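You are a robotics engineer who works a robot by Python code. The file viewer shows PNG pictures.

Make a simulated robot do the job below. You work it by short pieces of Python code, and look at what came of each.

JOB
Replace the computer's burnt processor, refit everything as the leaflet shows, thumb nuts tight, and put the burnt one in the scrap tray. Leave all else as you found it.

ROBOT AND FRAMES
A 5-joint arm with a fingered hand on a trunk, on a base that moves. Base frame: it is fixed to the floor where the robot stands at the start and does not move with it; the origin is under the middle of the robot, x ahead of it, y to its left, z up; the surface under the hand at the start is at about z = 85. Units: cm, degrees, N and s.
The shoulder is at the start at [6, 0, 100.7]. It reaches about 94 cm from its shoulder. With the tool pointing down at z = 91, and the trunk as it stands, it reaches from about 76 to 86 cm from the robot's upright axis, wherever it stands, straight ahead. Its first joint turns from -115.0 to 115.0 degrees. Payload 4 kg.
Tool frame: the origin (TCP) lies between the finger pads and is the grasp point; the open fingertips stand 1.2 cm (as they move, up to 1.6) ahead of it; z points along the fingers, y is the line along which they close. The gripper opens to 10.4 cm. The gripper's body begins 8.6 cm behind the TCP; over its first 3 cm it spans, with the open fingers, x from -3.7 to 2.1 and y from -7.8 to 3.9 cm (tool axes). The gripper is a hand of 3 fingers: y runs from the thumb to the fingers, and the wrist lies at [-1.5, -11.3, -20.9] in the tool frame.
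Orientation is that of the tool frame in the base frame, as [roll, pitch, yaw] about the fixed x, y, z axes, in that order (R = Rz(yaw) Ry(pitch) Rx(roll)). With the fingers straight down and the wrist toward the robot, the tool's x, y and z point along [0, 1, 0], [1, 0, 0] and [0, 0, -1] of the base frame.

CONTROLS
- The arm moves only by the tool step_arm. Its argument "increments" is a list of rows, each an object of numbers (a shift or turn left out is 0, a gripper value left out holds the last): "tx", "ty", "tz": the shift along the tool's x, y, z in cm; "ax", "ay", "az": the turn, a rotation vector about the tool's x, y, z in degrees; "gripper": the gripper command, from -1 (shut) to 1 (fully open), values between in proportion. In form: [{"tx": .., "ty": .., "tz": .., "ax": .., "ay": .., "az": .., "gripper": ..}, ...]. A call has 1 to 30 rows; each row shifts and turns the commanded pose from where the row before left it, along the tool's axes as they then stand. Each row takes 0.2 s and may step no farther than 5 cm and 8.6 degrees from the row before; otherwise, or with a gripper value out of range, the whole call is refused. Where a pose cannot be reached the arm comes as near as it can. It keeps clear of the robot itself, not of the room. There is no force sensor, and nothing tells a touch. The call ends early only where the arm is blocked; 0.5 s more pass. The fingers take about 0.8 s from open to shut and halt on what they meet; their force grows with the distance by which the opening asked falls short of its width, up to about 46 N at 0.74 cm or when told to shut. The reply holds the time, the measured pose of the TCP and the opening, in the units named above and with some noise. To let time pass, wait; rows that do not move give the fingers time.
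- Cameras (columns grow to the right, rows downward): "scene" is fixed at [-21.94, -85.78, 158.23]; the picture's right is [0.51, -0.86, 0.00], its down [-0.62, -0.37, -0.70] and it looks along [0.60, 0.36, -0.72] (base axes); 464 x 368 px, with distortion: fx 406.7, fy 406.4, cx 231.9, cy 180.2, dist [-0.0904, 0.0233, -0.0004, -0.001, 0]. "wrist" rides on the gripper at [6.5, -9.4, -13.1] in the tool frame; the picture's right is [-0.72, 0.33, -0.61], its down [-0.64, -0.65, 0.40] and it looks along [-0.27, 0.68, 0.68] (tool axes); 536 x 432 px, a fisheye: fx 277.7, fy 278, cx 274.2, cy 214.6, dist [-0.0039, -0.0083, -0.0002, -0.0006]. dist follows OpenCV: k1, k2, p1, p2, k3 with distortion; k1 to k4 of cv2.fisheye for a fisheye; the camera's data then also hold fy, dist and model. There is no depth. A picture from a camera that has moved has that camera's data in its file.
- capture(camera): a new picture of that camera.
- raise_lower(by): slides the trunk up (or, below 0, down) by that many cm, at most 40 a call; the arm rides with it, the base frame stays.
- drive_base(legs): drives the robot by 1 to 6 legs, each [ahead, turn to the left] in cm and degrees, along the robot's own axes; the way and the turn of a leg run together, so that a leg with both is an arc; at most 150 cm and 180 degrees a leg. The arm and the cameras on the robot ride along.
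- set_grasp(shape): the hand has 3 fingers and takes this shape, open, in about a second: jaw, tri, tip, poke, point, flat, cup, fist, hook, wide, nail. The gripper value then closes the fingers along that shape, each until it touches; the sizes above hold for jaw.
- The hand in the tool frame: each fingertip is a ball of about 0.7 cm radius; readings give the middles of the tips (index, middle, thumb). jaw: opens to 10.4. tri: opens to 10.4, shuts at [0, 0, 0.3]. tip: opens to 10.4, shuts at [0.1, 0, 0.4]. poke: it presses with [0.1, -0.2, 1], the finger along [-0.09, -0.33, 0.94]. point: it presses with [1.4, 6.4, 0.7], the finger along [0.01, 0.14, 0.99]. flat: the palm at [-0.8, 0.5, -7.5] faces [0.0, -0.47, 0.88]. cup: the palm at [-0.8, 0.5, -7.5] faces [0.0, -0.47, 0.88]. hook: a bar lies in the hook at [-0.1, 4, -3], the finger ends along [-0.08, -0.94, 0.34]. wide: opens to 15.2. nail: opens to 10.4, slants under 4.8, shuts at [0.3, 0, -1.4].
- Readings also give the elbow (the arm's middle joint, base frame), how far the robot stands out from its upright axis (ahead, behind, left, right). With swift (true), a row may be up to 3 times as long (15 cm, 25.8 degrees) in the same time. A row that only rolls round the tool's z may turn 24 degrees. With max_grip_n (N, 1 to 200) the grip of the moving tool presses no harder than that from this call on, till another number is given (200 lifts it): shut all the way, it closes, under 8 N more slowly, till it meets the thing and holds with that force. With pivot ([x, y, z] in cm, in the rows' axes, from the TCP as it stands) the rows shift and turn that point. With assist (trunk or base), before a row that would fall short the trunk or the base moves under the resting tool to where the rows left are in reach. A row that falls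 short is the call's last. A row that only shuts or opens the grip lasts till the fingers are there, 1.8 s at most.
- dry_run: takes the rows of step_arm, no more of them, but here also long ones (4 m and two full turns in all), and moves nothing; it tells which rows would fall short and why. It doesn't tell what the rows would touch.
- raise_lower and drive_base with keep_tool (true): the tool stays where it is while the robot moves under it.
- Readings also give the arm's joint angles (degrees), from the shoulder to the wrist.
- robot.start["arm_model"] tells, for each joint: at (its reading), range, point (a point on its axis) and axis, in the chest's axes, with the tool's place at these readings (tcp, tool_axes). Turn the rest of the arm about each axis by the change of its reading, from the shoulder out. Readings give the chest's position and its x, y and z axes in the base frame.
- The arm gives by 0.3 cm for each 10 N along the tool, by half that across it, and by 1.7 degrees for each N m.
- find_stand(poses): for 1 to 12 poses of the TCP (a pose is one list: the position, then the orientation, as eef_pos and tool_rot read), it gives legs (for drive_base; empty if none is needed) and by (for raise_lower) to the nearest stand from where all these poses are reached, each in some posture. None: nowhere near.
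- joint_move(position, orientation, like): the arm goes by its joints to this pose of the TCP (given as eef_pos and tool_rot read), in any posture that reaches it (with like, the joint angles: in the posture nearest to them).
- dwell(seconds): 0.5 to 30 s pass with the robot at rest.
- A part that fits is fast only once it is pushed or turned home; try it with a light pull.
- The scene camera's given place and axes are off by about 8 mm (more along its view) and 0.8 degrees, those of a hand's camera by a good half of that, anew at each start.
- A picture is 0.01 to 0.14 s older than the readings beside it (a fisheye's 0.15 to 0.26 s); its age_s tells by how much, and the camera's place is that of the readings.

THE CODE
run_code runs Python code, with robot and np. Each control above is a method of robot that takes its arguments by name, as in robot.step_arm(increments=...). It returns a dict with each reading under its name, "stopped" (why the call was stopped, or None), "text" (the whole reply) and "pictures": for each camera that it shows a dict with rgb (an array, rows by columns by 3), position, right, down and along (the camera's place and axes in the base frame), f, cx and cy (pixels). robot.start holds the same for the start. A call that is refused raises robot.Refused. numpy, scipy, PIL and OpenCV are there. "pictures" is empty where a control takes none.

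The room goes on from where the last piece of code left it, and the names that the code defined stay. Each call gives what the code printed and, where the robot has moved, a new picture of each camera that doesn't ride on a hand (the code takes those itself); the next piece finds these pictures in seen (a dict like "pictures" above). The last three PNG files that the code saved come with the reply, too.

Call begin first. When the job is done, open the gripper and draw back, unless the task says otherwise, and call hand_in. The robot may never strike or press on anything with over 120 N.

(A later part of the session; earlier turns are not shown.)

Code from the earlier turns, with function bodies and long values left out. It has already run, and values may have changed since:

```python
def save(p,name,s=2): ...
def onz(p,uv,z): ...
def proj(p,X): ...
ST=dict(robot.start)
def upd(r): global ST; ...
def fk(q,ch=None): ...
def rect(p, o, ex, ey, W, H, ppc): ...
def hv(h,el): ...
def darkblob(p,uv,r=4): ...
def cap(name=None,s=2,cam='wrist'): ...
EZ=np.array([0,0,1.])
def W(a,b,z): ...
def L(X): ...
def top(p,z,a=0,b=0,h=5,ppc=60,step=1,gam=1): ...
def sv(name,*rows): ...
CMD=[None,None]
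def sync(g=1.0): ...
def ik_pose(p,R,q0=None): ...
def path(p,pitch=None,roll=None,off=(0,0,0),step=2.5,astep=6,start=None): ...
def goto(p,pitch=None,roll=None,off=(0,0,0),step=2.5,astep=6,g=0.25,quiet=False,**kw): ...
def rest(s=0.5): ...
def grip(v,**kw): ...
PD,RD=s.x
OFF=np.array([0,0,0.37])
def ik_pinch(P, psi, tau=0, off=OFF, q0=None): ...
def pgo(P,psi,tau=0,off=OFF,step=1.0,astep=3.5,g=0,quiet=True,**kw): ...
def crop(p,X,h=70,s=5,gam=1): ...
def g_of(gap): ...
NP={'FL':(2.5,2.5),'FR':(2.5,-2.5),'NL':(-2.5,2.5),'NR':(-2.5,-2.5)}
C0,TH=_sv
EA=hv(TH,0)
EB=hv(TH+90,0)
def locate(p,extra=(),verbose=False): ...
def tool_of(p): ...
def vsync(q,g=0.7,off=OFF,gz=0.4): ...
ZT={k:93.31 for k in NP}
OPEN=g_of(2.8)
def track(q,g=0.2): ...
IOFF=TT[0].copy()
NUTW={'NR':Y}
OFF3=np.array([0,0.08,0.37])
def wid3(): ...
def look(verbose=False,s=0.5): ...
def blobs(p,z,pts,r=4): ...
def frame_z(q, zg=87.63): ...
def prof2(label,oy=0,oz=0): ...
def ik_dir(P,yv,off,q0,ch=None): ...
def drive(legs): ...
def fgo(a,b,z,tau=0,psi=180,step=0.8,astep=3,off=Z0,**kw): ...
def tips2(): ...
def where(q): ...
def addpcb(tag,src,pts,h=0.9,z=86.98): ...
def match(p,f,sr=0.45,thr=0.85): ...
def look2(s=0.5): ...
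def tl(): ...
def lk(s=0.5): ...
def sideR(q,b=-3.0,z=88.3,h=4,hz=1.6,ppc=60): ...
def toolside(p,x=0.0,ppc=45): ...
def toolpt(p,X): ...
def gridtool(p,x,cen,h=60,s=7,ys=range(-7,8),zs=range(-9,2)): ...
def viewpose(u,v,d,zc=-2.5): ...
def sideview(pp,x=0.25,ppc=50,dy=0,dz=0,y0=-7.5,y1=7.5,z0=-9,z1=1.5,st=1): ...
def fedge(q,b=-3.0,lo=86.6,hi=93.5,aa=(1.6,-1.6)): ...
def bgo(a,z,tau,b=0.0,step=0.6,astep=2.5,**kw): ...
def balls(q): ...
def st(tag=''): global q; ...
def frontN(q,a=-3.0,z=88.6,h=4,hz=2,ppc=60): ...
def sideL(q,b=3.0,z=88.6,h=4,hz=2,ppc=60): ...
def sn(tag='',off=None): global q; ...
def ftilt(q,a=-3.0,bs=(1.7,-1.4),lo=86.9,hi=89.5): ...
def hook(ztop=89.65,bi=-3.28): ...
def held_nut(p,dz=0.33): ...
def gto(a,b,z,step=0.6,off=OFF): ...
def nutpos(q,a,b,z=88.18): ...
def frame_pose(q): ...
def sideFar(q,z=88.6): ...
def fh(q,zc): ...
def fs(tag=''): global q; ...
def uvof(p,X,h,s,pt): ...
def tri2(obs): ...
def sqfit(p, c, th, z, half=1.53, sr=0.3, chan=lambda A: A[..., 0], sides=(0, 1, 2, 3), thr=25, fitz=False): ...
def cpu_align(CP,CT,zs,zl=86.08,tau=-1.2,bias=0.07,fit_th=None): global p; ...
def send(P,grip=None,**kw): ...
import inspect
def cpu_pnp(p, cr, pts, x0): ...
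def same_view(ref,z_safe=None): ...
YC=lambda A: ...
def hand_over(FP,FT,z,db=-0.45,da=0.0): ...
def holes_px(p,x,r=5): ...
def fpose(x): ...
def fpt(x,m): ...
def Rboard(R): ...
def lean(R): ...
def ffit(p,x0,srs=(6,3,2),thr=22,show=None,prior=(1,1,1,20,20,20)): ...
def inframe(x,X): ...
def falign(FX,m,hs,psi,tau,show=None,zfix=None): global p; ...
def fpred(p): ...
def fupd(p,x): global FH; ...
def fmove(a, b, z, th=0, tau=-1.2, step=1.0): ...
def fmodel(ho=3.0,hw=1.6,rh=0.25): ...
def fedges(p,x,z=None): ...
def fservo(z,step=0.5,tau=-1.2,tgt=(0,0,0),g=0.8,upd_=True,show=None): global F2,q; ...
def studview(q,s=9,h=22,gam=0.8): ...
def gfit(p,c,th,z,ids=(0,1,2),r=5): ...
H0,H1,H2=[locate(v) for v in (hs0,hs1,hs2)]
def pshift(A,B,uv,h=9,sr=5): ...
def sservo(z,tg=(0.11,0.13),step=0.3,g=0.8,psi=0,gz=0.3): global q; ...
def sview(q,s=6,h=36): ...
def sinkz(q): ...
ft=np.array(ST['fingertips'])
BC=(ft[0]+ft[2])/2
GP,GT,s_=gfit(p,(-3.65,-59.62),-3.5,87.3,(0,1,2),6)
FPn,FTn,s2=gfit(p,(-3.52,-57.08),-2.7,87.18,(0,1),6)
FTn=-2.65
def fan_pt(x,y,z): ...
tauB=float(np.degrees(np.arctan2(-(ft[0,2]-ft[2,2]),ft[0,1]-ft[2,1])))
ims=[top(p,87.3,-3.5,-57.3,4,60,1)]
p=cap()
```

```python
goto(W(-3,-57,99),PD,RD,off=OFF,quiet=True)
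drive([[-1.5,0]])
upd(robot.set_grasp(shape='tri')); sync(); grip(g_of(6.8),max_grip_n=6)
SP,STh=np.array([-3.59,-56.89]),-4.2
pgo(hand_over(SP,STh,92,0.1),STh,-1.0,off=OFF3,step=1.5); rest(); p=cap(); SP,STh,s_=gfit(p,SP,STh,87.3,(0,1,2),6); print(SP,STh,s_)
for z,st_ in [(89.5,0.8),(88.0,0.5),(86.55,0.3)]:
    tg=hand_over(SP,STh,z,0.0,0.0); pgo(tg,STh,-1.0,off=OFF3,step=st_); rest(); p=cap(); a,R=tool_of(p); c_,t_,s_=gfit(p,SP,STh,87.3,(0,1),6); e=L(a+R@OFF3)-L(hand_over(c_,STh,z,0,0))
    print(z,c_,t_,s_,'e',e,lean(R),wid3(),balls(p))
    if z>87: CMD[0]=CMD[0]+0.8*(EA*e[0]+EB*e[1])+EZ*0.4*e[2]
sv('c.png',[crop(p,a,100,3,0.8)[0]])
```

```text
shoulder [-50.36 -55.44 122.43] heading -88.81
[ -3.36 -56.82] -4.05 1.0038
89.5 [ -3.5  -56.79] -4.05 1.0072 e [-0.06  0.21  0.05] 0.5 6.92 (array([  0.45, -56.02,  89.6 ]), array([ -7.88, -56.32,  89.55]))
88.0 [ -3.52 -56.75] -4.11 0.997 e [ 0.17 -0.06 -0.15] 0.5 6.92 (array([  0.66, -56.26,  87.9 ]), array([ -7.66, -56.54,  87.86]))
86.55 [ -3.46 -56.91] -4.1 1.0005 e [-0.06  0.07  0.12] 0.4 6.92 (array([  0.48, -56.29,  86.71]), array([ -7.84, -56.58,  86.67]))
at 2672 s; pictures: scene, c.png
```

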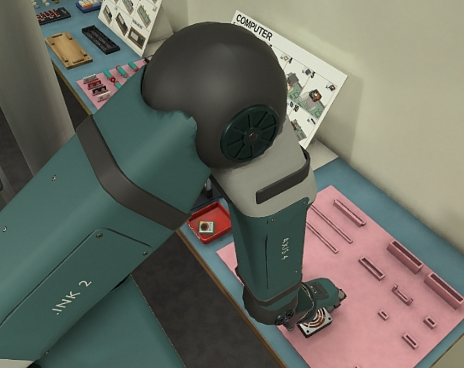

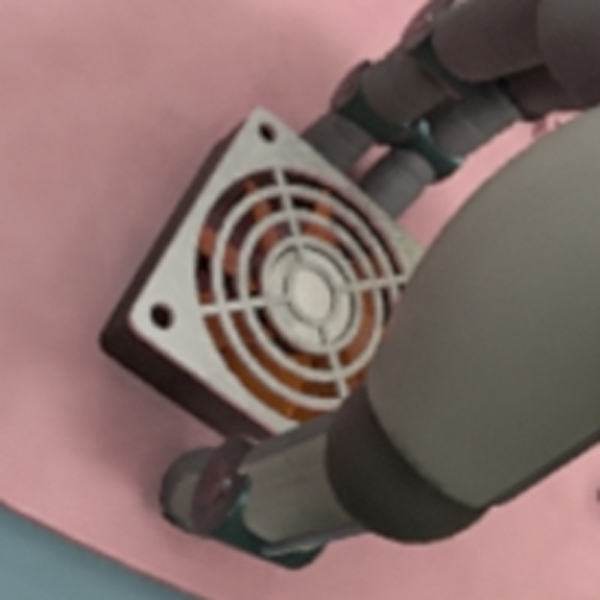

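```python
pgo(hand_over(SP,STh,86.42,-0.03,0.04),STh,-1.0,off=OFF3,step=0.1)
grip(g_of(6.3),max_grip_n=6); grip(g_of(5.4),max_grip_n=6); rest(); p=cap(); a,R=tool_of(p); c_,t_,s_=gfit(p,SP,STh,87.3,(0,1),6); print(wid3(),np.array(ST['fingertips']),c_,t_,s_,L(a+R@OFF3),balls(p)); fA=p
FANH=(R.T@(W(*c_,87.3)-a),R.T@fpose([0,0,0,0,0,t_])[1]); print(FANH)
X=CMD[0]+CMD[1]@OFF3
pgo(X+EZ*1.5,STh,-1.0,off=OFF3,step=0.25); rest(); p=cap(); a,R=tool_of(p); print(wid3(),L(a+R@OFF3)); fB=p
sv('c.png',[crop(v,tool_of(v)[0],80,4,0.8)[0] for v in (fA,fB)])
```

```text
5.75 [[ 0.87  3.44  0.4 ]
 [-0.87  3.65  0.46]
 [-0.02 -3.61  0.34]] [ -3.77 -56.84] -3.07 0.998 [ -3.54 -56.75  86.49] (array([ -0.13, -56.13,  86.51]), array([ -7.23, -56.5 ,  86.47]))
(array([-0.1 , -0.13, -0.45]), array([[ 0.02,  1.  ,  0.01],
       [ 1.  , -0.02,  0.01],
       [ 0.01,  0.01, -1.  ]]))
5.66 [ -3.44 -56.77  87.99]
at 2677 s; pictures: scene, c.png
```

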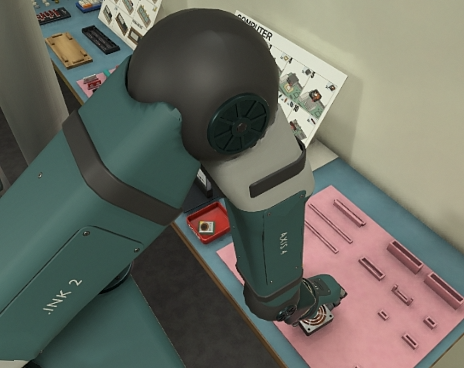

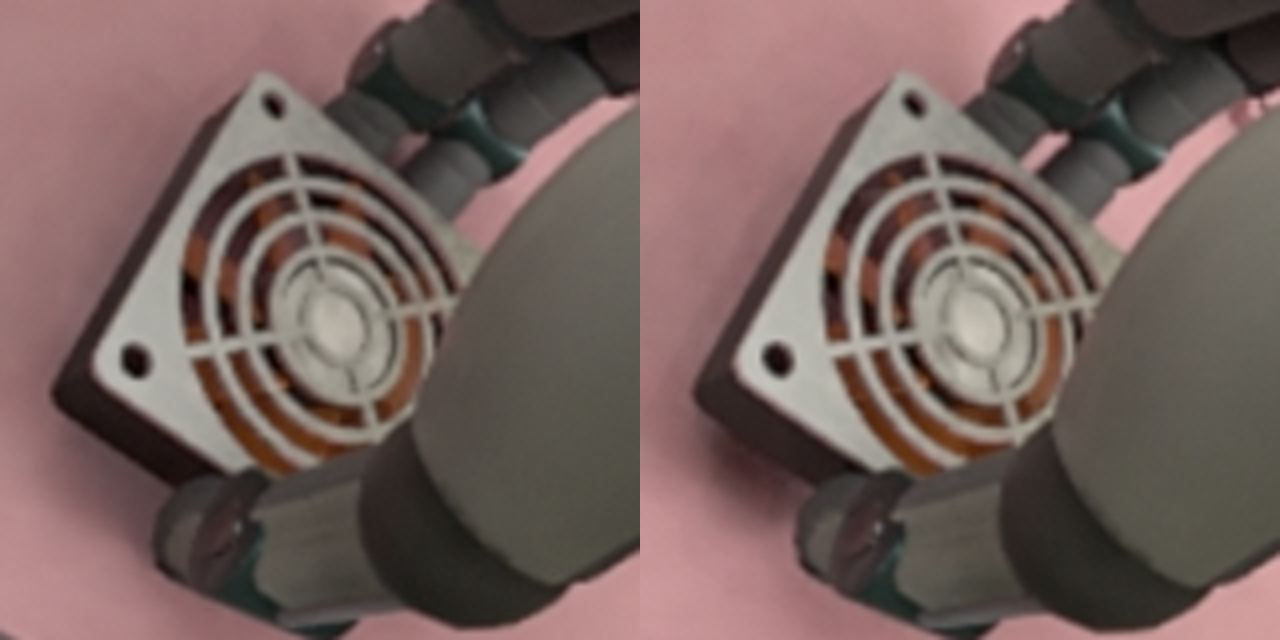

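```python
X=CMD[0]+CMD[1]@OFF3
pgo(np.array([X[0],X[1],101.5]),STh,-1.0,off=OFF3,step=1.0)
drive([[-52.8,0]])
FH=(FANH[0].copy(),FANH[1].copy())
send(path(W(0,0,102),off=FH[0],step=1.0)); fmove(0,0,97,0,-0.7,0.8)
try:
    q=look(True); track(q,0.8); q=look(True)
except Exception as e:
    print(e); q=lastp
x0=fpred(q); print(x0,gfit(q,x0[:2],x0[5],x0[2],(0,1),6),wid3())
sv('c.png',[crop(v,tool_of(v)[0],80,4,0.8)[0] for v in (fA,q)])
```

```text
shoulder [-51.42  -2.69 122.51] heading -88.95
corr [ 0.05 -0.03 -0.06 -0.11] n 19
corr [ 0.   -0.02 -0.05 -0.03] n 19
[-0.02  0.14 97.    1.23 -0.06  0.03] (array([0.03, 0.14]), -0.02, 1.0034) 5.68
at 2689 s; pictures: scene, c.png
```

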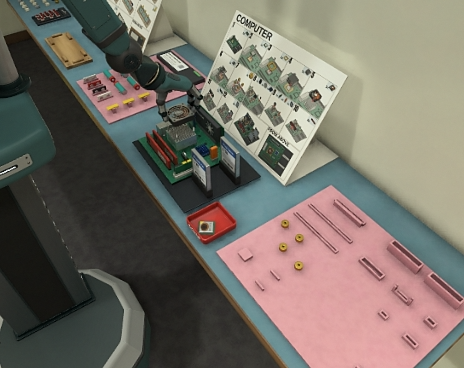

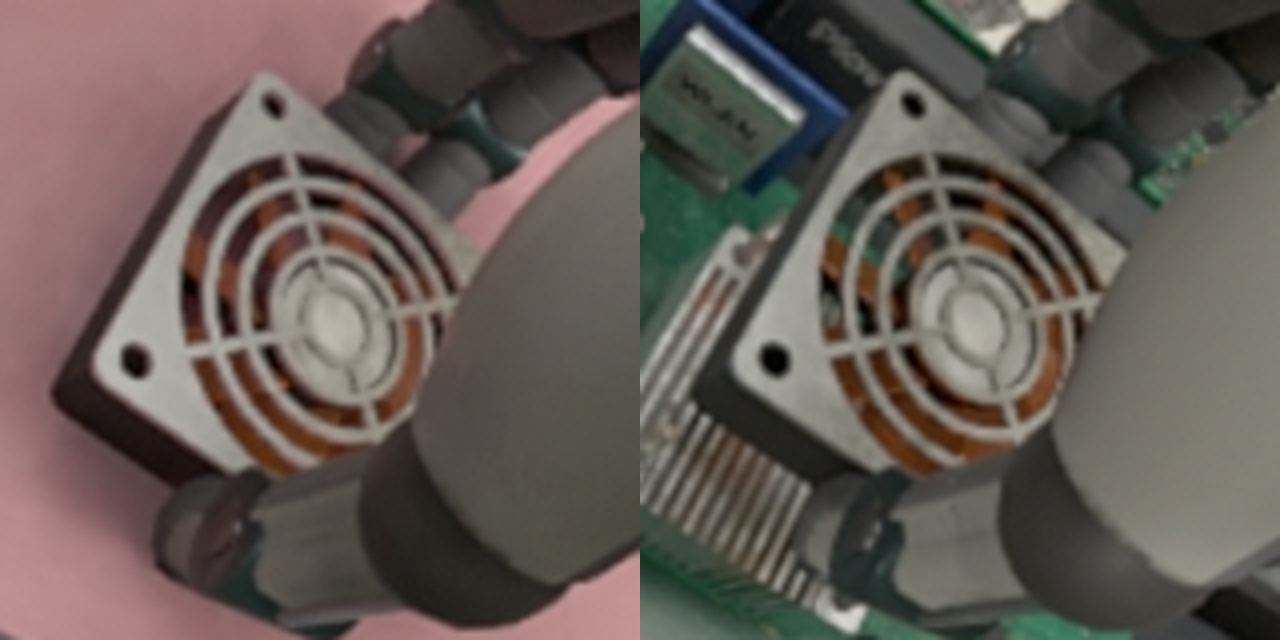

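```python
drive([[-1.4,0]])
SREF=q; x0=fpred(q); SF2={'hub':(0,0,0),'NLh':(-2.5,2.5,0),'fanNL':(-3,3,-1.5)}
SUV={k:proj(q,fpt(x0,m))[0] for k,m in SF2.items()}
def gservo(z,tg=(0,0,0),step=0.3,g=0.8,gz=0.3,holes=True):
    global q
    fmove(tg[0],tg[1],z,tg[2],-0.7,step); q=look(); track(q,0.2); x0=fpred(q)
    sh=[pshift(SREF,q,SUV[k],7,7) for k in('hub','fanNL')]; gf_=gfit(q,x0[:2],x0[5],x0[2],(0,1),6) if holes else None
    print(z,x0,gf_,'sh',[(s.tolist(),m) for s,m in sh],wid3(),q['n']); vsync(q,g,FH[0],gz); return x0,gf_,np.linalg.norm(sh[0][0]),np.linalg.norm(sh[1][0])
gservo(96.0,step=0.5); r=gservo(95.0,step=0.3); r=gservo(94.65,step=0.15,g=0.6)
for i in range(3):
    if np.hypot(*r[1][0])<0.06: break
    r=gservo(94.6-0.03*i,step=0.1,g=0.5)
sv('c.png',sview(q))
```

```text
shoulder [-51.36  -1.05 122.45] heading -89.03
96.0 [-0.05 -0.03 96.08  0.19 -0.02 -0.15] (array([-0.05, -0.01]), -0.4, 0.9979) sh [([-0.25, 0.25], 0.97), ([-1.0, -0.25], 0.91)] 5.68 18
95.0 [ 0.06  0.03 95.05  0.19  0.02 -0.07] (array([0.06, 0.05]), -0.34, 0.9963) sh [([-0.5, 0.0], 0.97), ([-1.75, -2.25], 0.74)] 5.68 19
94.65 [-0.09 -0.   94.75  0.17 -0.05 -0.07] (array([-0.1 ,  0.02]), -0.34, 0.996) sh [([-0.5, 0.0], 0.97), ([-1.25, -1.25], 0.73)] 5.68 19
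94.6 [-0.02  0.03 94.64  0.23  0.25 -0.09] (array([-0.02,  0.05]), -0.27, 0.9922) sh [([-0.5, 0.0], 0.97), ([-1.25, -0.5], 0.69)] 5.68 19
at 2696 s; pictures: scene, c.png
```

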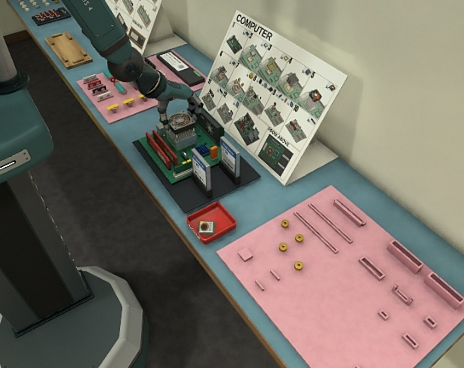

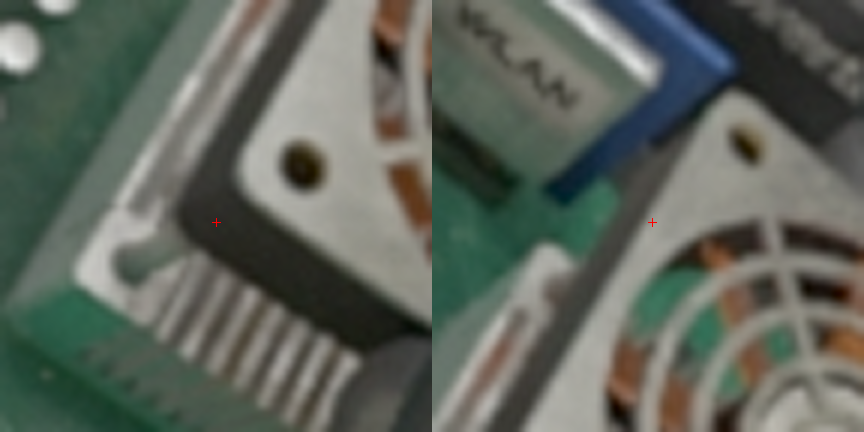

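```python
for z in [94.35,94.1,93.85,93.6,93.35,93.1,92.85]:
    r=gservo(z,tg=(0,-0.02,0.2),step=0.09,g=0.35,gz=0.05)
    if r[2]>1.8 or r[0][2]-z>0.25: break
sv('c.png',sview(q))
```

```text
94.35 [-0.02 -0.13 94.37 -0.23  0.05  0.35] (array([-0.01, -0.09]), 0.17, 0.9894) sh [([-0.25, 0.0], 0.98), ([-2.0, -2.0], 0.68)] 5.71 19
94.1 [-0.02  0.03 94.15 -0.16 -0.1   0.43] (array([-0.  ,  0.04]), 0.44, 0.9929) sh [([0.0, 0.0], 0.99), ([0.25, 0.25], 0.74)] 5.71 19
93.85 [-0.01 -0.04 93.86 -0.18 -0.01  0.39] (array([ 0.02, -0.03]), 0.39, 0.9941) sh [([-0.25, -0.25], 0.99), ([0.0, -0.25], 0.72)] 5.71 19
93.6 [ 0.05 -0.05 93.61 -0.19 -0.02  0.35] (array([ 0.06, -0.02]), 0.19, 0.9943) sh [([-0.25, 0.0], 0.98), ([0.0, 0.0], 0.7)] 5.71 19
93.35 [ 0.06 -0.13 93.45 -0.09 -0.02  0.36] (array([ 0.07, -0.08]), -0.12, 0.9988) sh [([-0.5, -0.25], 0.97), ([0.0, -0.25], 0.7)] 5.71 19
93.1 [ 0.07 -0.03 93.38 -0.19 -0.15  0.35] (array([ 0.12, -0.04]), 0.04, 1.0061) sh [([0.5, -0.25], 0.97), ([1.0, 0.0], 0.69)] 5.71 20
at 2705 s; pictures: scene, c.png
```

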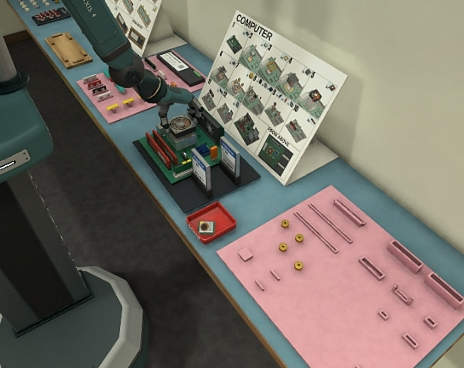

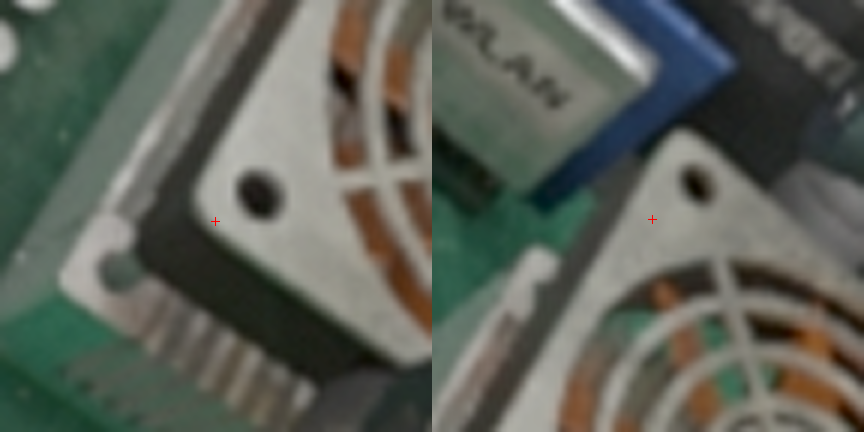

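```python
for z,tg in [(93.35,(-0.04,0.0,0.2)),(93.15,(-0.03,0.0,0.2))]:
    r=gservo(z,tg=tg,step=0.07,g=0.35,gz=0.0)
sv('c.png',sview(q))
```

```text
93.35 [-0.03 -0.03 93.42 -0.2  -0.02  0.35] (array([ 0.01, -0.01]), 0.36, 0.9968) sh [([0.0, -0.25], 0.98), ([0.75, -0.25], 0.68)] 5.71 19
93.15 [-0.04 -0.   93.27 -0.01  0.48  0.27] (array([ 0.1 , -0.04]), 1.35, 0.9846) sh [([1.25, -0.75], 0.96), ([2.25, 0.25], 0.64)] 5.6 19
at 2707 s; pictures: scene, c.png
```

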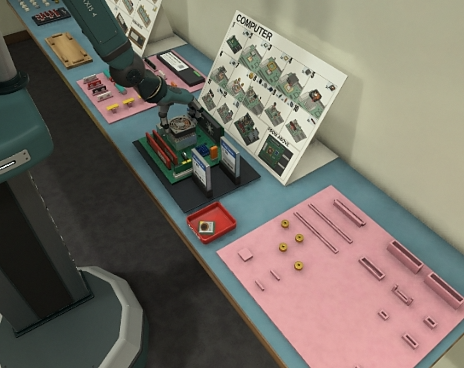

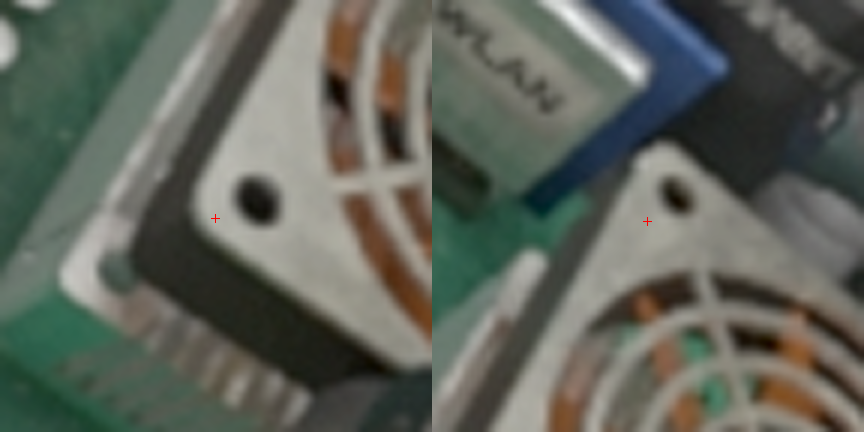

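```python
def holeinfo(q,zg):
    out=[]
    for aa in(-2.5,2.5):
        uv=darkblob(q,proj(q,W(aa,2.5,zg))[0],6); zs=np.arange(zg-0.8,zg+0.8,0.01); P=np.array([L(onz(q,uv,z))[:2]-[aa,2.5] for z in zs]); i=np.linalg.norm(P,axis=1).argmin()
        out.append((np.round(L(onz(q,uv,zg))[:2]-[aa,2.5],2),round(zs[i],2),np.round(P[i],2)))
    return out
print(holeinfo(q,93.4),sinkz(q))
sv('c.png',[rect(q,W(4,3,95),-EA,-EZ,8,6,70),rect(q,W(-3,4,95),-EB,-EZ,8,6,70)])
s=cap(cam='scene'); save(crop(s,W(0,0,92),30,12,0.8)[0],'b.png',1)
```

```text
[(array([ 0.01, -0.06]), np.float64(93.46), array([-0.02, -0.04])), (array([0.  , 0.03]), np.float64(93.39), array([0.01, 0.03]))] [np.float64(91.23), np.float64(91.73)]
at 2707 s; pictures: c.png, b.png
```

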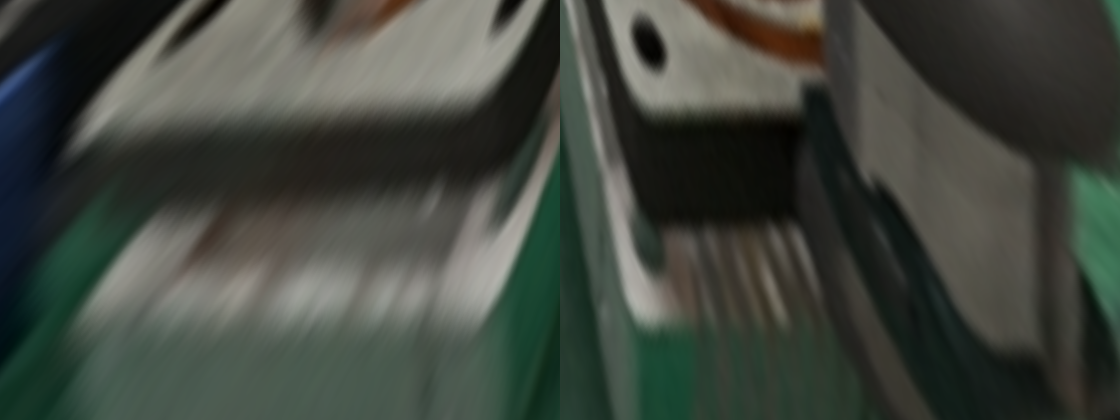

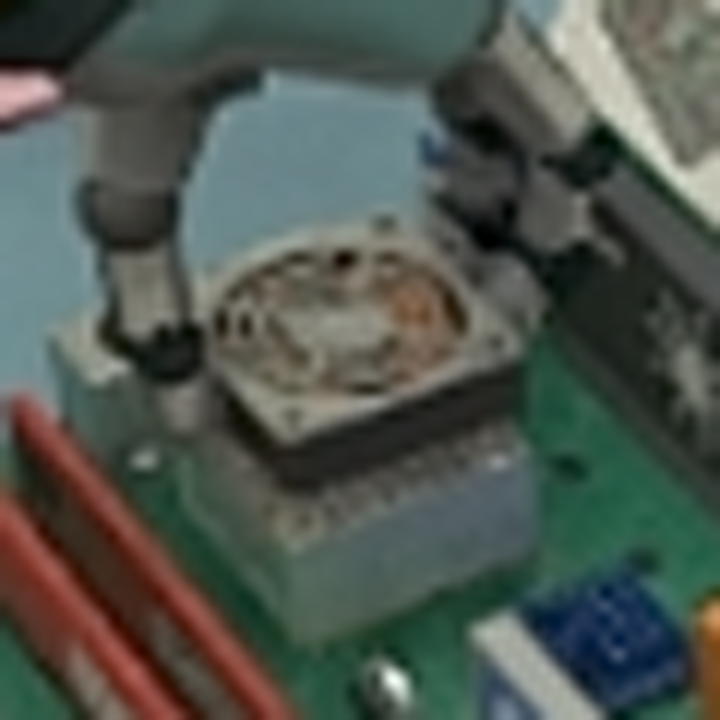

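```python
def gmeas(q):
    x0=fpred(q); best=None
    c_,t_,s_=gfit(q,x0[:2],x0[5],x0[2],(0,1),6); return x0,c_,t_,s_
r=gservo(93.55,tg=(-0.05,0.0,-0.5),step=0.07,g=0.35,gz=0.0); print(holeinfo(q,r[0][2]+0.1))
r=gservo(93.5,tg=(-0.05,0.0,-0.5),step=0.07,g=0.35,gz=0.0); print(holeinfo(q,r[0][2]+0.1))
sv('c.png',[rect(q,W(4,3,95),-EA,-EZ,8,6,70),rect(q,W(-3,4,95),-EB,-EZ,8,6,70)])
```

```text
93.55 [-0.1   0.12 93.58  0.35  0.3  -0.2 ] (array([0.  , 0.12]), -0.12, 0.9914) sh [([0.5, -0.75], 0.97), ([1.5, 0.0], 0.6)] 5.63 19
[(array([-0.02,  0.15]), np.float64(93.53), array([0.06, 0.11])), (array([-0.11,  0.14]), np.float64(93.53), array([0.03, 0.1 ]))]
93.5 [-0.13  0.05 93.5   0.59  0.01 -0.  ] (array([-0.1 ,  0.06]), -0.19, 0.9954) sh [([0.25, -0.25], 0.99), ([1.25, 1.0], 0.59)] 5.74 20
[(array([-0.14,  0.09]), np.float64(93.33), array([0.01, 0.02])), (array([0.  , 0.04]), np.float64(93.59), array([0.01, 0.03]))]
at 2711 s; pictures: scene, c.png
```

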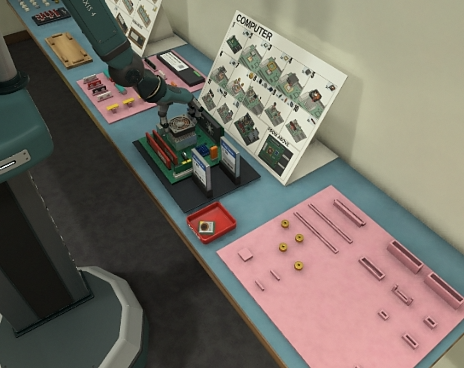

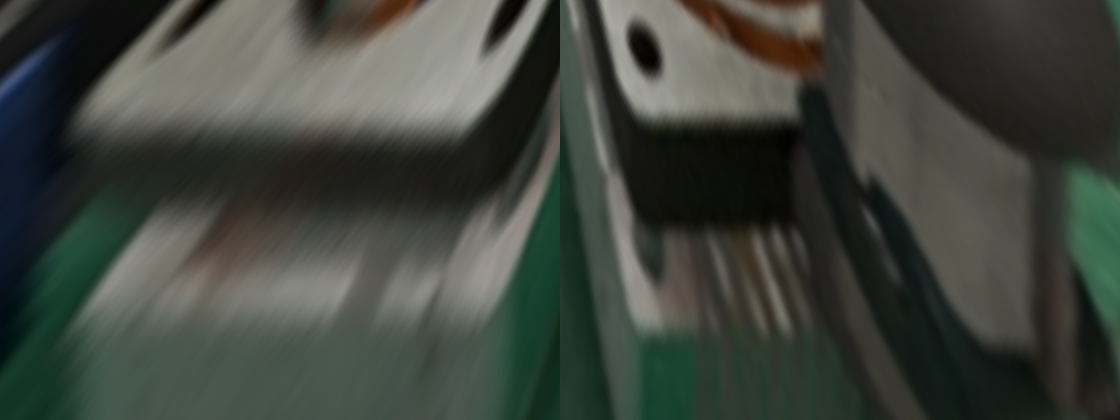

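```python
def fpath(pts,th=0,tau=-0.7):
    off=FH[0]; y=FH[1][:,0]; dpsi=np.degrees(np.arctan2(y[0],y[1])); qq_,_=ik_pose(*CMD); out=[]
    for P in pts:
        qq_=ik_pinch(W(*P[:3]),(th if len(P)<4 else P[3])-dpsi,tau,off,qq_); out.append(fk(qq_))
    return out
n=24; pts=[(-0.05+(0.05+0.08*i/n)*np.cos(i*np.pi/4+2.5),0.0+(0.05+0.08*i/n)*np.sin(i*np.pi/4+2.5),93.42-0.34*i/n) for i in range(1,n+1)]
send(fpath(pts+[(-0.05,0,93.08)],-0.3))
r=gservo(93.08,tg=(-0.05,0.0,-0.3),step=0.07,g=0.35,gz=0.0); print(holeinfo(q,r[0][2]+0.1))
sv('c.png',[rect(q,W(4,3,95),-EA,-EZ,8,6,70),rect(q,W(-3,4,95),-EB,-EZ,8,6,70)]); save(sview(q),'b.png',1)
```

```text
93.08 [-0.13  0.09 93.22  0.52  0.1  -0.49] (array([0.03, 0.06]), -0.12, 0.9962) sh [([0.75, -1.0], 0.97), ([1.25, -1.25], 0.61)] 5.56 19
[(array([-0.01,  0.1 ]), np.float64(93.23), array([0.04, 0.07])), (array([-0.06,  0.09]), np.float64(93.23), array([0.02, 0.06]))]
at 2717 s; pictures: scene, c.png, b.png
```

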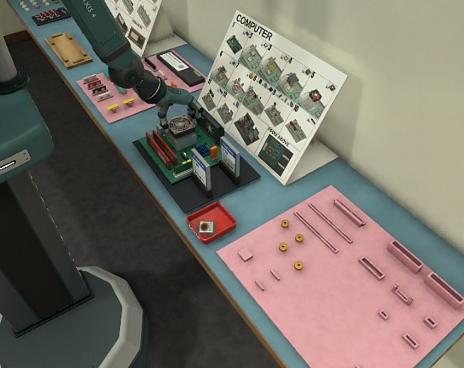

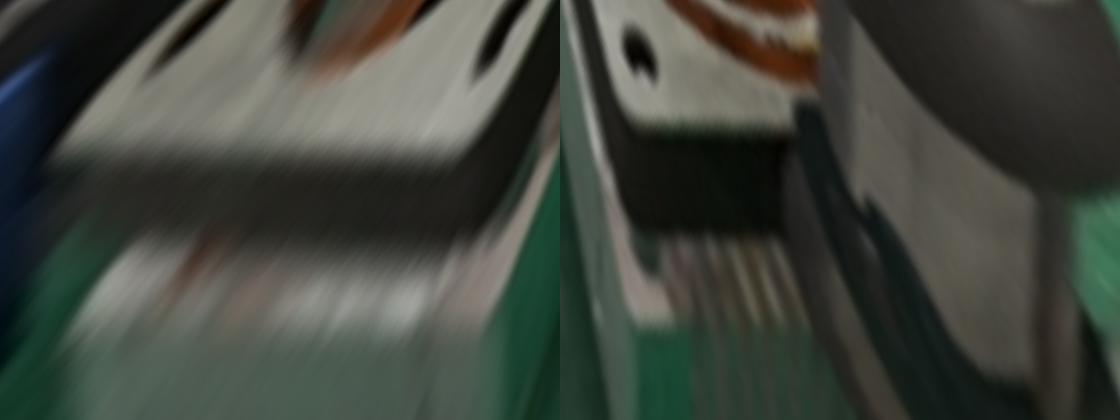

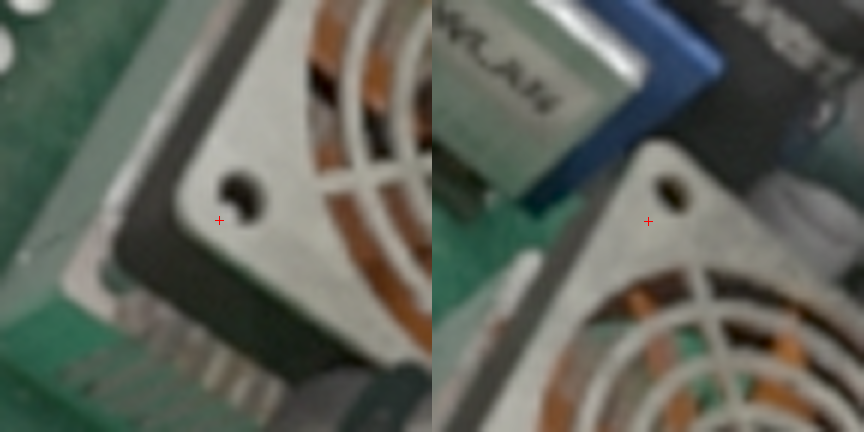

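```python
for z in [92.85,92.6]:
    r=gservo(z,tg=(-0.1,0.04,-0.3),step=0.08,g=0.35,gz=0.0); print(holeinfo(q,r[0][2]+0.1))
    if r[2]>2.5 or r[0][2]-z>0.3: break
sv('c.png',[rect(q,W(4,3,95),-EA,-EZ,8,6,70),rect(q,W(-3,4,95),-EB,-EZ,8,6,70)]); save(sview(q),'b.png',1)
```

```text
92.85 [-0.1   0.06 93.03  0.54  0.17 -0.46] (array([0.05, 0.09]), -0.49, 0.9941) sh [([0.5, -1.25], 0.97), ([0.5, 1.25], 0.65)] 5.56 20
[(array([0.03, 0.14]), np.float64(93.07), array([0.07, 0.12])), (array([0.16, 0.06]), np.float64(93.26), array([0.03, 0.1 ]))]
92.6 [-0.07  0.06 92.8   0.53  0.14 -0.56] (array([ 0.35, -0.07]), -2.07, 1.1329) sh [([0.5, 0.25], 0.97), ([0.75, 0.75], 0.71)] 5.74 20
[(array([0.05, 0.06]), np.float64(92.93), array([0.04, 0.07])), (array([ 0.83, -0.16]), np.float64(93.69), array([0.04, 0.09]))]
at 2720 s; pictures: scene, c.png, b.png
```

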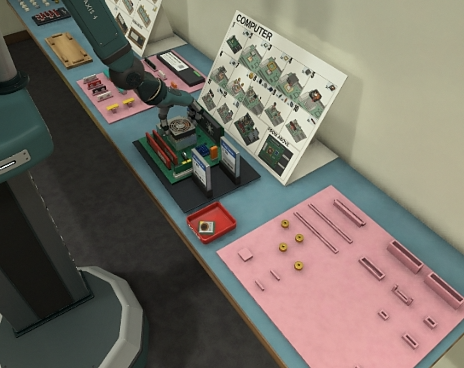

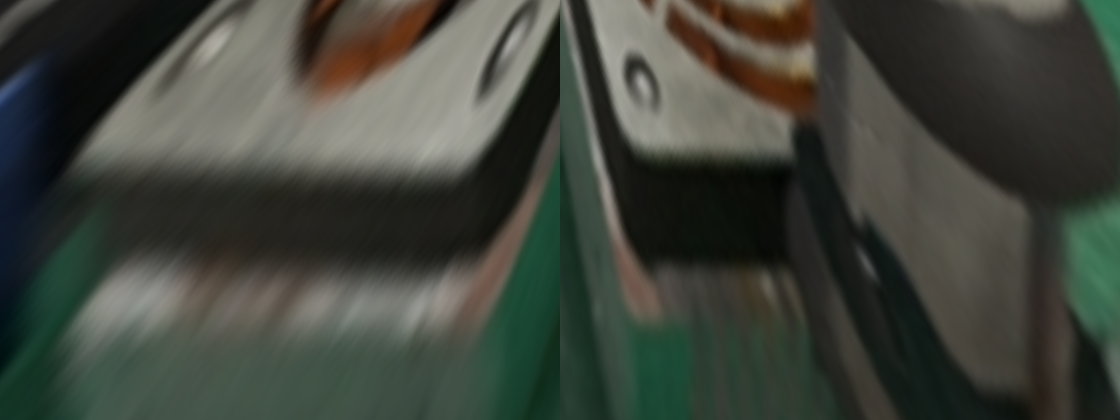

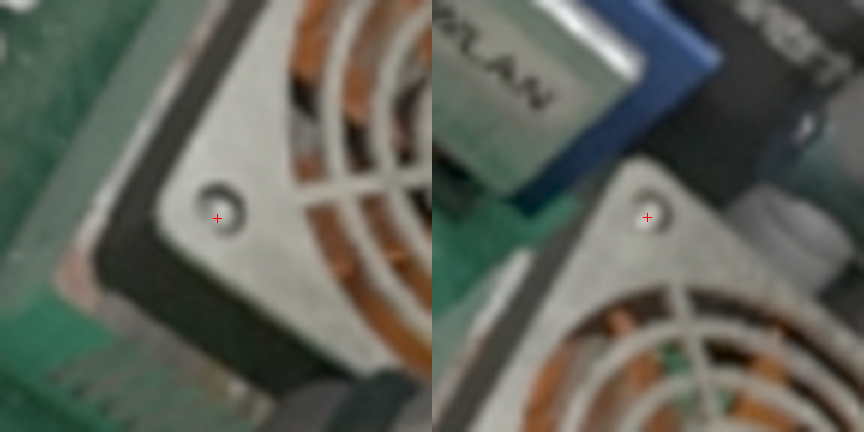

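```python
for z in [92.3,92.0,91.8]:
    r=gservo(z,tg=(-0.1,0.04,-0.3),step=0.08,g=0.35,gz=0.0,holes=False)
    if r[2]>2.8 or r[0][2]-z>0.33: break
sv('c.png',[rect(q,W(4,3,94),-EA,-EZ,8,7,70),rect(q,W(-3,4,94),-EB,-EZ,8,7,70)],[rect(H0,W(4,3,94),-EA,-EZ,8,7,70),rect(H0,W(-3,4,94),-EB,-EZ,8,7,70)]); save(sview(q),'b.png',1)
```

```text
92.3 [-0.1   0.07 92.37  0.52  0.03 -0.54] None sh [([0.75, -0.5], 0.98), ([0.25, 1.25], 0.76)] 5.68 20
92.0 [-0.11  0.01 92.2   0.52  0.03 -0.52] None sh [([0.75, -0.25], 0.98), ([1.25, 0.5], 0.79)] 5.68 20
91.8 [-0.11 -0.04 92.04  0.19 -0.09 -0.23] None sh [([0.75, -0.5], 0.98), ([1.0, 0.0], 0.81)] 5.68 20
at 2725 s; pictures: scene, c.png, b.png
```

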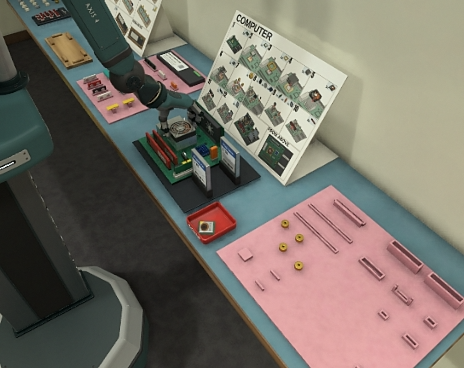

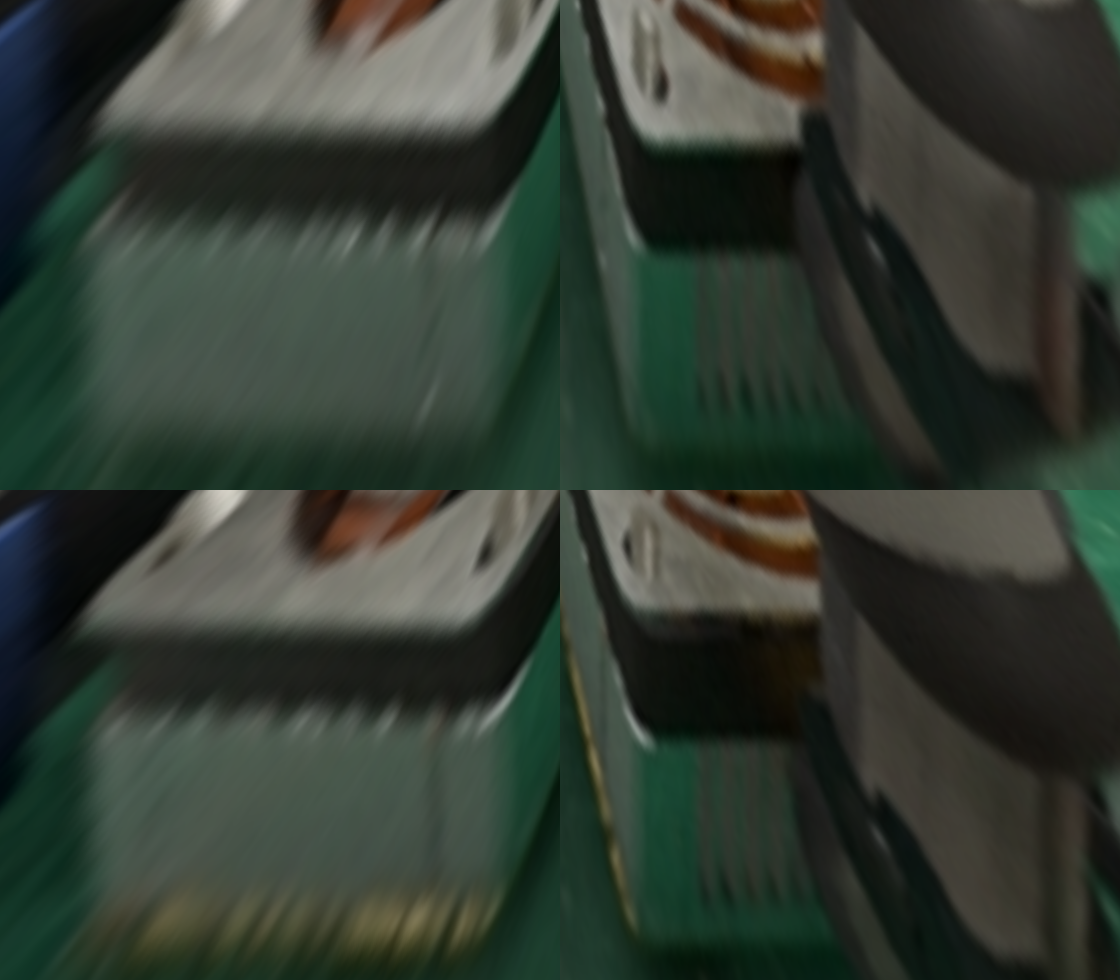

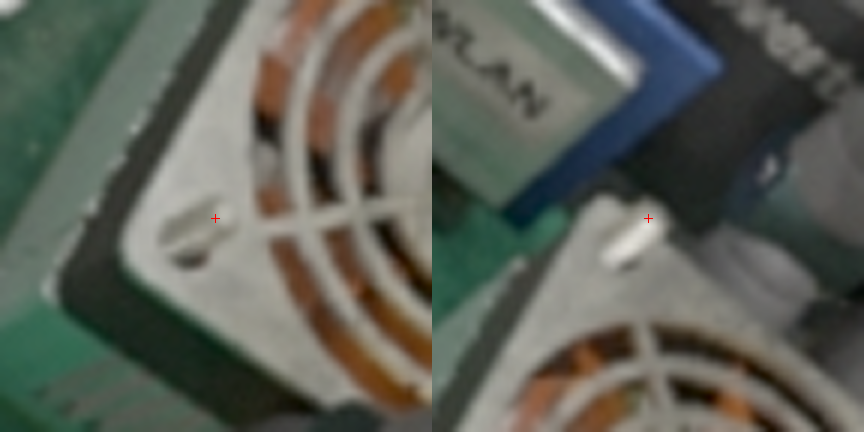

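```python
fmove(-0.1,0.0,92.05,-0.3,-0.7,0.1)
grip(g_of(6.1)); grip(g_of(6.9)); X=CMD[0]+CMD[1]@OFF3
pgo(X+EZ*3,0,-0.7,off=OFF3,step=0.5); pgo(X+EZ*8,0,-0.7,off=OFF3,step=1.5)
goto(W(8.33,-5.85,100.5),PD,RD,quiet=True); g6=look(); print(L(g6['position']))
goto(W(2,-16,102),PD,RD,quiet=True); rest(); g7=cap(); g7l=locate(g7); print(L(g7['position']), None if g7l is None else (g7l['n'],g7l['corr']))
sv('c.png',[top(g6,92.12,0,0,4,70,1),crop(g7,W(0,0,90),56,5,0.7)[0]])
```

```text
[ -0.24   0.97 113.57]
[ -5.01  -7.56 114.86] (18, array([-0.01, -0.12,  0.  , -0.01, -0.01,  0.01]))
at 2733 s; pictures: scene, c.png
```

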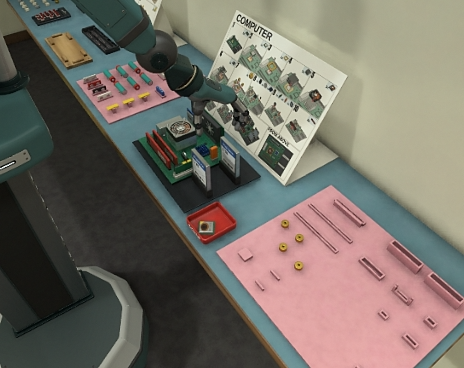

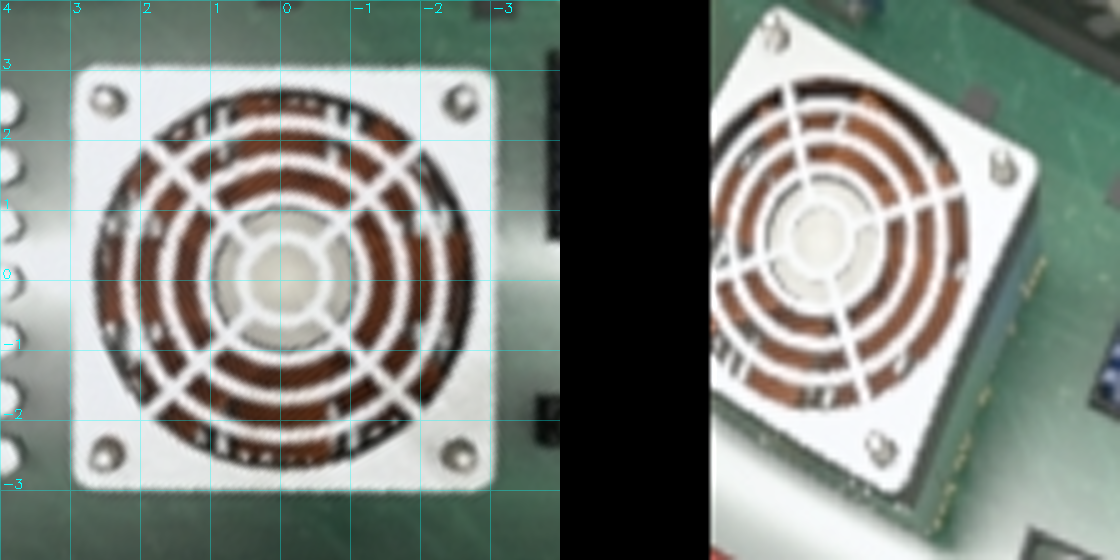

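```python
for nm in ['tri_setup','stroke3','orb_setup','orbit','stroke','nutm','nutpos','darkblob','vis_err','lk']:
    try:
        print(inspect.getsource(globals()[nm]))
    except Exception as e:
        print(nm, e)
print(NP,ZT,{k:L(v) for k,v in NUTW.items()},IOFF,OPEN)
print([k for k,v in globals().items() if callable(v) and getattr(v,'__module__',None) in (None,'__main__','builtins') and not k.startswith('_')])
```

```text
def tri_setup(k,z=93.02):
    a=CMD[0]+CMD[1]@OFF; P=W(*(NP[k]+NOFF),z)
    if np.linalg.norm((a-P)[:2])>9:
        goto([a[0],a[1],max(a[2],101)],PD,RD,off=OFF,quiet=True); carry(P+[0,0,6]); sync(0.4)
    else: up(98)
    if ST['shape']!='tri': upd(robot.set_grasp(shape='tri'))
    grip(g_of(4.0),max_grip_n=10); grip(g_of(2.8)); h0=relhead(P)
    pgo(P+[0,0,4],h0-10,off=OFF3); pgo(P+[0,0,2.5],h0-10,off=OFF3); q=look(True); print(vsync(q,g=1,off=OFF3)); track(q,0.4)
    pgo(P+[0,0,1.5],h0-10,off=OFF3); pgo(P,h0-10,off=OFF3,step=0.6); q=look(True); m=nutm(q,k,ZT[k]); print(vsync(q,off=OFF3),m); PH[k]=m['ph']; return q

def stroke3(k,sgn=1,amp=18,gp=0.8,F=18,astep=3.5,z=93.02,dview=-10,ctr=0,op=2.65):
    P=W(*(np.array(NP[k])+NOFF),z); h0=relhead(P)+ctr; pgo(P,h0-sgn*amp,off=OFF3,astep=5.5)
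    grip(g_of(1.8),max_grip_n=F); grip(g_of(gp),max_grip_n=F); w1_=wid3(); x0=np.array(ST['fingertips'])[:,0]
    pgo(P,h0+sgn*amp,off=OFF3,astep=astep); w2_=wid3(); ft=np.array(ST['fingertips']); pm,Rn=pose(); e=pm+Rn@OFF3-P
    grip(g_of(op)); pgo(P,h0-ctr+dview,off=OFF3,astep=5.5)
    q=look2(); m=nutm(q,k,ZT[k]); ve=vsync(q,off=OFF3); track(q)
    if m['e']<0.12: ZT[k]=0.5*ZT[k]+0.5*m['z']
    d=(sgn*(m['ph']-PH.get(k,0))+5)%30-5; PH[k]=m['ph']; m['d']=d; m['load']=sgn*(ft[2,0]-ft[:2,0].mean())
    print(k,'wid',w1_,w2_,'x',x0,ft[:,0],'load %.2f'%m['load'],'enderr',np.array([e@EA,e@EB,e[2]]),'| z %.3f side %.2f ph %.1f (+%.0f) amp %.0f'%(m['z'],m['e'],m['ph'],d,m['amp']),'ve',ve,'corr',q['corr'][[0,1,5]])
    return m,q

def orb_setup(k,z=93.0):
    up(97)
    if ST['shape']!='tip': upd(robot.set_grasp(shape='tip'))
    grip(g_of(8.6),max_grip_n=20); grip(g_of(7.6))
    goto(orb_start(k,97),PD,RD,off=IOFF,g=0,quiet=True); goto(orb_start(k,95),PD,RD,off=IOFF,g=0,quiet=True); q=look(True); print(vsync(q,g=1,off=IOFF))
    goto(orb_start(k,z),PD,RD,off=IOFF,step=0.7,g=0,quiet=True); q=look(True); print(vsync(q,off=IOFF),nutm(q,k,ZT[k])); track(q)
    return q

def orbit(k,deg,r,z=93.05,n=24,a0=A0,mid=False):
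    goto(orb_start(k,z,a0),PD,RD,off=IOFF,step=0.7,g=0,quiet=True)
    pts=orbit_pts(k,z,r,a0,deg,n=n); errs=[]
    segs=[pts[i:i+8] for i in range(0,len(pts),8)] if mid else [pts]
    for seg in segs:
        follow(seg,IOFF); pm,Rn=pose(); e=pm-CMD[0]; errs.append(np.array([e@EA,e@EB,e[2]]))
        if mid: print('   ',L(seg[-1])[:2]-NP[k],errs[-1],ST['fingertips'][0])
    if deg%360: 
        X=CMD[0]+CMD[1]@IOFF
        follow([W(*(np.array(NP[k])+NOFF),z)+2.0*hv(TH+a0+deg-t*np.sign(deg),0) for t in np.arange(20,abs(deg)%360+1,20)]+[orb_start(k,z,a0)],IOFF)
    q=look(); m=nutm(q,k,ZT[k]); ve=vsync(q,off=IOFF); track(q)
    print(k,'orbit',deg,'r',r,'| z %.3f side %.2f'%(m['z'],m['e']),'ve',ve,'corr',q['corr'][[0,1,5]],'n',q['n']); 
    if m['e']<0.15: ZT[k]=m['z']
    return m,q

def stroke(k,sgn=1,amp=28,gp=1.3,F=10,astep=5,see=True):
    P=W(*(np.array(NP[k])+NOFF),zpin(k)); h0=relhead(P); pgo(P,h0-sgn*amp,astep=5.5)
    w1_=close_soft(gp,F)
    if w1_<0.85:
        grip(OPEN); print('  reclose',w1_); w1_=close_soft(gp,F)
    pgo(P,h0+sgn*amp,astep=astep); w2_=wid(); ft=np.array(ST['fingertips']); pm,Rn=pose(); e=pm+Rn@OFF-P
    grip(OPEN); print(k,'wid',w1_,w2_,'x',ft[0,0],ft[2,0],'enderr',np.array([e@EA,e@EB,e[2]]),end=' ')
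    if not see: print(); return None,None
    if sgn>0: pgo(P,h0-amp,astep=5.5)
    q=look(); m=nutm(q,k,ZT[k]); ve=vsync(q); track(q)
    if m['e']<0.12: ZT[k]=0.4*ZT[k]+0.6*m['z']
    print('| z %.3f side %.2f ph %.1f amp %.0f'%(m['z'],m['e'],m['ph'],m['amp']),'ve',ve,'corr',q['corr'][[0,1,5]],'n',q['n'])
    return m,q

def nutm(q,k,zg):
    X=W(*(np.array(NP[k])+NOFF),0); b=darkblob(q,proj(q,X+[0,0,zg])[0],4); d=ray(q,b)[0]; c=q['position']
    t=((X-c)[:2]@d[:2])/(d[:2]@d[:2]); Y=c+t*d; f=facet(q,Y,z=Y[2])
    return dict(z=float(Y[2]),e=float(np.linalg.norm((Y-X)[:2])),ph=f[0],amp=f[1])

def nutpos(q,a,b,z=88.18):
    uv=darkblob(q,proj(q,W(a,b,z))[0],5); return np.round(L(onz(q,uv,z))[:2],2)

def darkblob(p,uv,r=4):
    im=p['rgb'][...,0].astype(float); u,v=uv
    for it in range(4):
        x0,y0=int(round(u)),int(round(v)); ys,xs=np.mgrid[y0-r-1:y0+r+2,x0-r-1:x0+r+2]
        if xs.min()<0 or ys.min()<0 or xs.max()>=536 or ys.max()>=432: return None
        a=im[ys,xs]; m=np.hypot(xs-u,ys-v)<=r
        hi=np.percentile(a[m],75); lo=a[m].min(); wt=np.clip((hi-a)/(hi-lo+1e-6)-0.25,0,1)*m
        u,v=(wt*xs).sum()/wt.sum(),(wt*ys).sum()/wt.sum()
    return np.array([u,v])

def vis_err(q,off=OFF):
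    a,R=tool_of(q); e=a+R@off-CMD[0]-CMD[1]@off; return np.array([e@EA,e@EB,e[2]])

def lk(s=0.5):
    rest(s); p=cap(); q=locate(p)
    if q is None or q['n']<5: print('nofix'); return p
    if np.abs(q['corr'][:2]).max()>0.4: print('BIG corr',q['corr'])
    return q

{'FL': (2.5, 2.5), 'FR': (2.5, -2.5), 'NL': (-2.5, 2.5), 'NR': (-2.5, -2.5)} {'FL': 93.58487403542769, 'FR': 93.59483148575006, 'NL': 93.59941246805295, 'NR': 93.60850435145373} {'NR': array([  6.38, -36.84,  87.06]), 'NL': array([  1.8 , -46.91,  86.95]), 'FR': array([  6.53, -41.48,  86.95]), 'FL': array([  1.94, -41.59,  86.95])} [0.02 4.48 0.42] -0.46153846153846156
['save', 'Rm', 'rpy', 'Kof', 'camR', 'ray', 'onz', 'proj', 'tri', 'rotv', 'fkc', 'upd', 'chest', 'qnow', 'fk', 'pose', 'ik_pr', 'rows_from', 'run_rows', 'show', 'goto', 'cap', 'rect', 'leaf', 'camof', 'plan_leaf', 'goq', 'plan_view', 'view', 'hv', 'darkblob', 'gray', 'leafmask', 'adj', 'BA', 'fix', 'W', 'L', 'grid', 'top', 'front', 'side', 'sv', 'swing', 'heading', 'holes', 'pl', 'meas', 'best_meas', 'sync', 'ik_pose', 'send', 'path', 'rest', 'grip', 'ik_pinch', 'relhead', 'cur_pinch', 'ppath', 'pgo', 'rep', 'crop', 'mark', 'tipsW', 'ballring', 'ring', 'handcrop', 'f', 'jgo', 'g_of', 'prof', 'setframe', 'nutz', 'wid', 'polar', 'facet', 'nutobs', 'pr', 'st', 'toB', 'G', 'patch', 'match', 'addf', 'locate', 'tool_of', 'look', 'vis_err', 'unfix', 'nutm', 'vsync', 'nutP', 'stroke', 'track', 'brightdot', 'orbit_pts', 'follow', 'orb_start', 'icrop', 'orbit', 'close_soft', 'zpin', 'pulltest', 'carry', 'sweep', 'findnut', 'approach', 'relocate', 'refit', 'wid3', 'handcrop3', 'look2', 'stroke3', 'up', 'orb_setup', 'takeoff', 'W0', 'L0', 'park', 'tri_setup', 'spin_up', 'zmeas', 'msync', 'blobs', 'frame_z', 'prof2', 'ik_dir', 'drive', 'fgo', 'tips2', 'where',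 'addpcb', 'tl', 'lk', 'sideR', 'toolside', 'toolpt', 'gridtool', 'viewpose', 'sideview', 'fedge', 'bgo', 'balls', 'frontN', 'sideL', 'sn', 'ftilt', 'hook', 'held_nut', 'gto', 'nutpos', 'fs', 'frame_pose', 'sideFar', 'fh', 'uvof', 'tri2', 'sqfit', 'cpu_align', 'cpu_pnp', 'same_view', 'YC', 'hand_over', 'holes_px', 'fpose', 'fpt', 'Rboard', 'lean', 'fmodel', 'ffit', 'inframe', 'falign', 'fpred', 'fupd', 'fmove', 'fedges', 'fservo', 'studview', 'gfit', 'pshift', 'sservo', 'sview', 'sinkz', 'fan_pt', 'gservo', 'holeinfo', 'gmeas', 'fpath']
at 2733 s; pictures: none, as the robot has not moved
```

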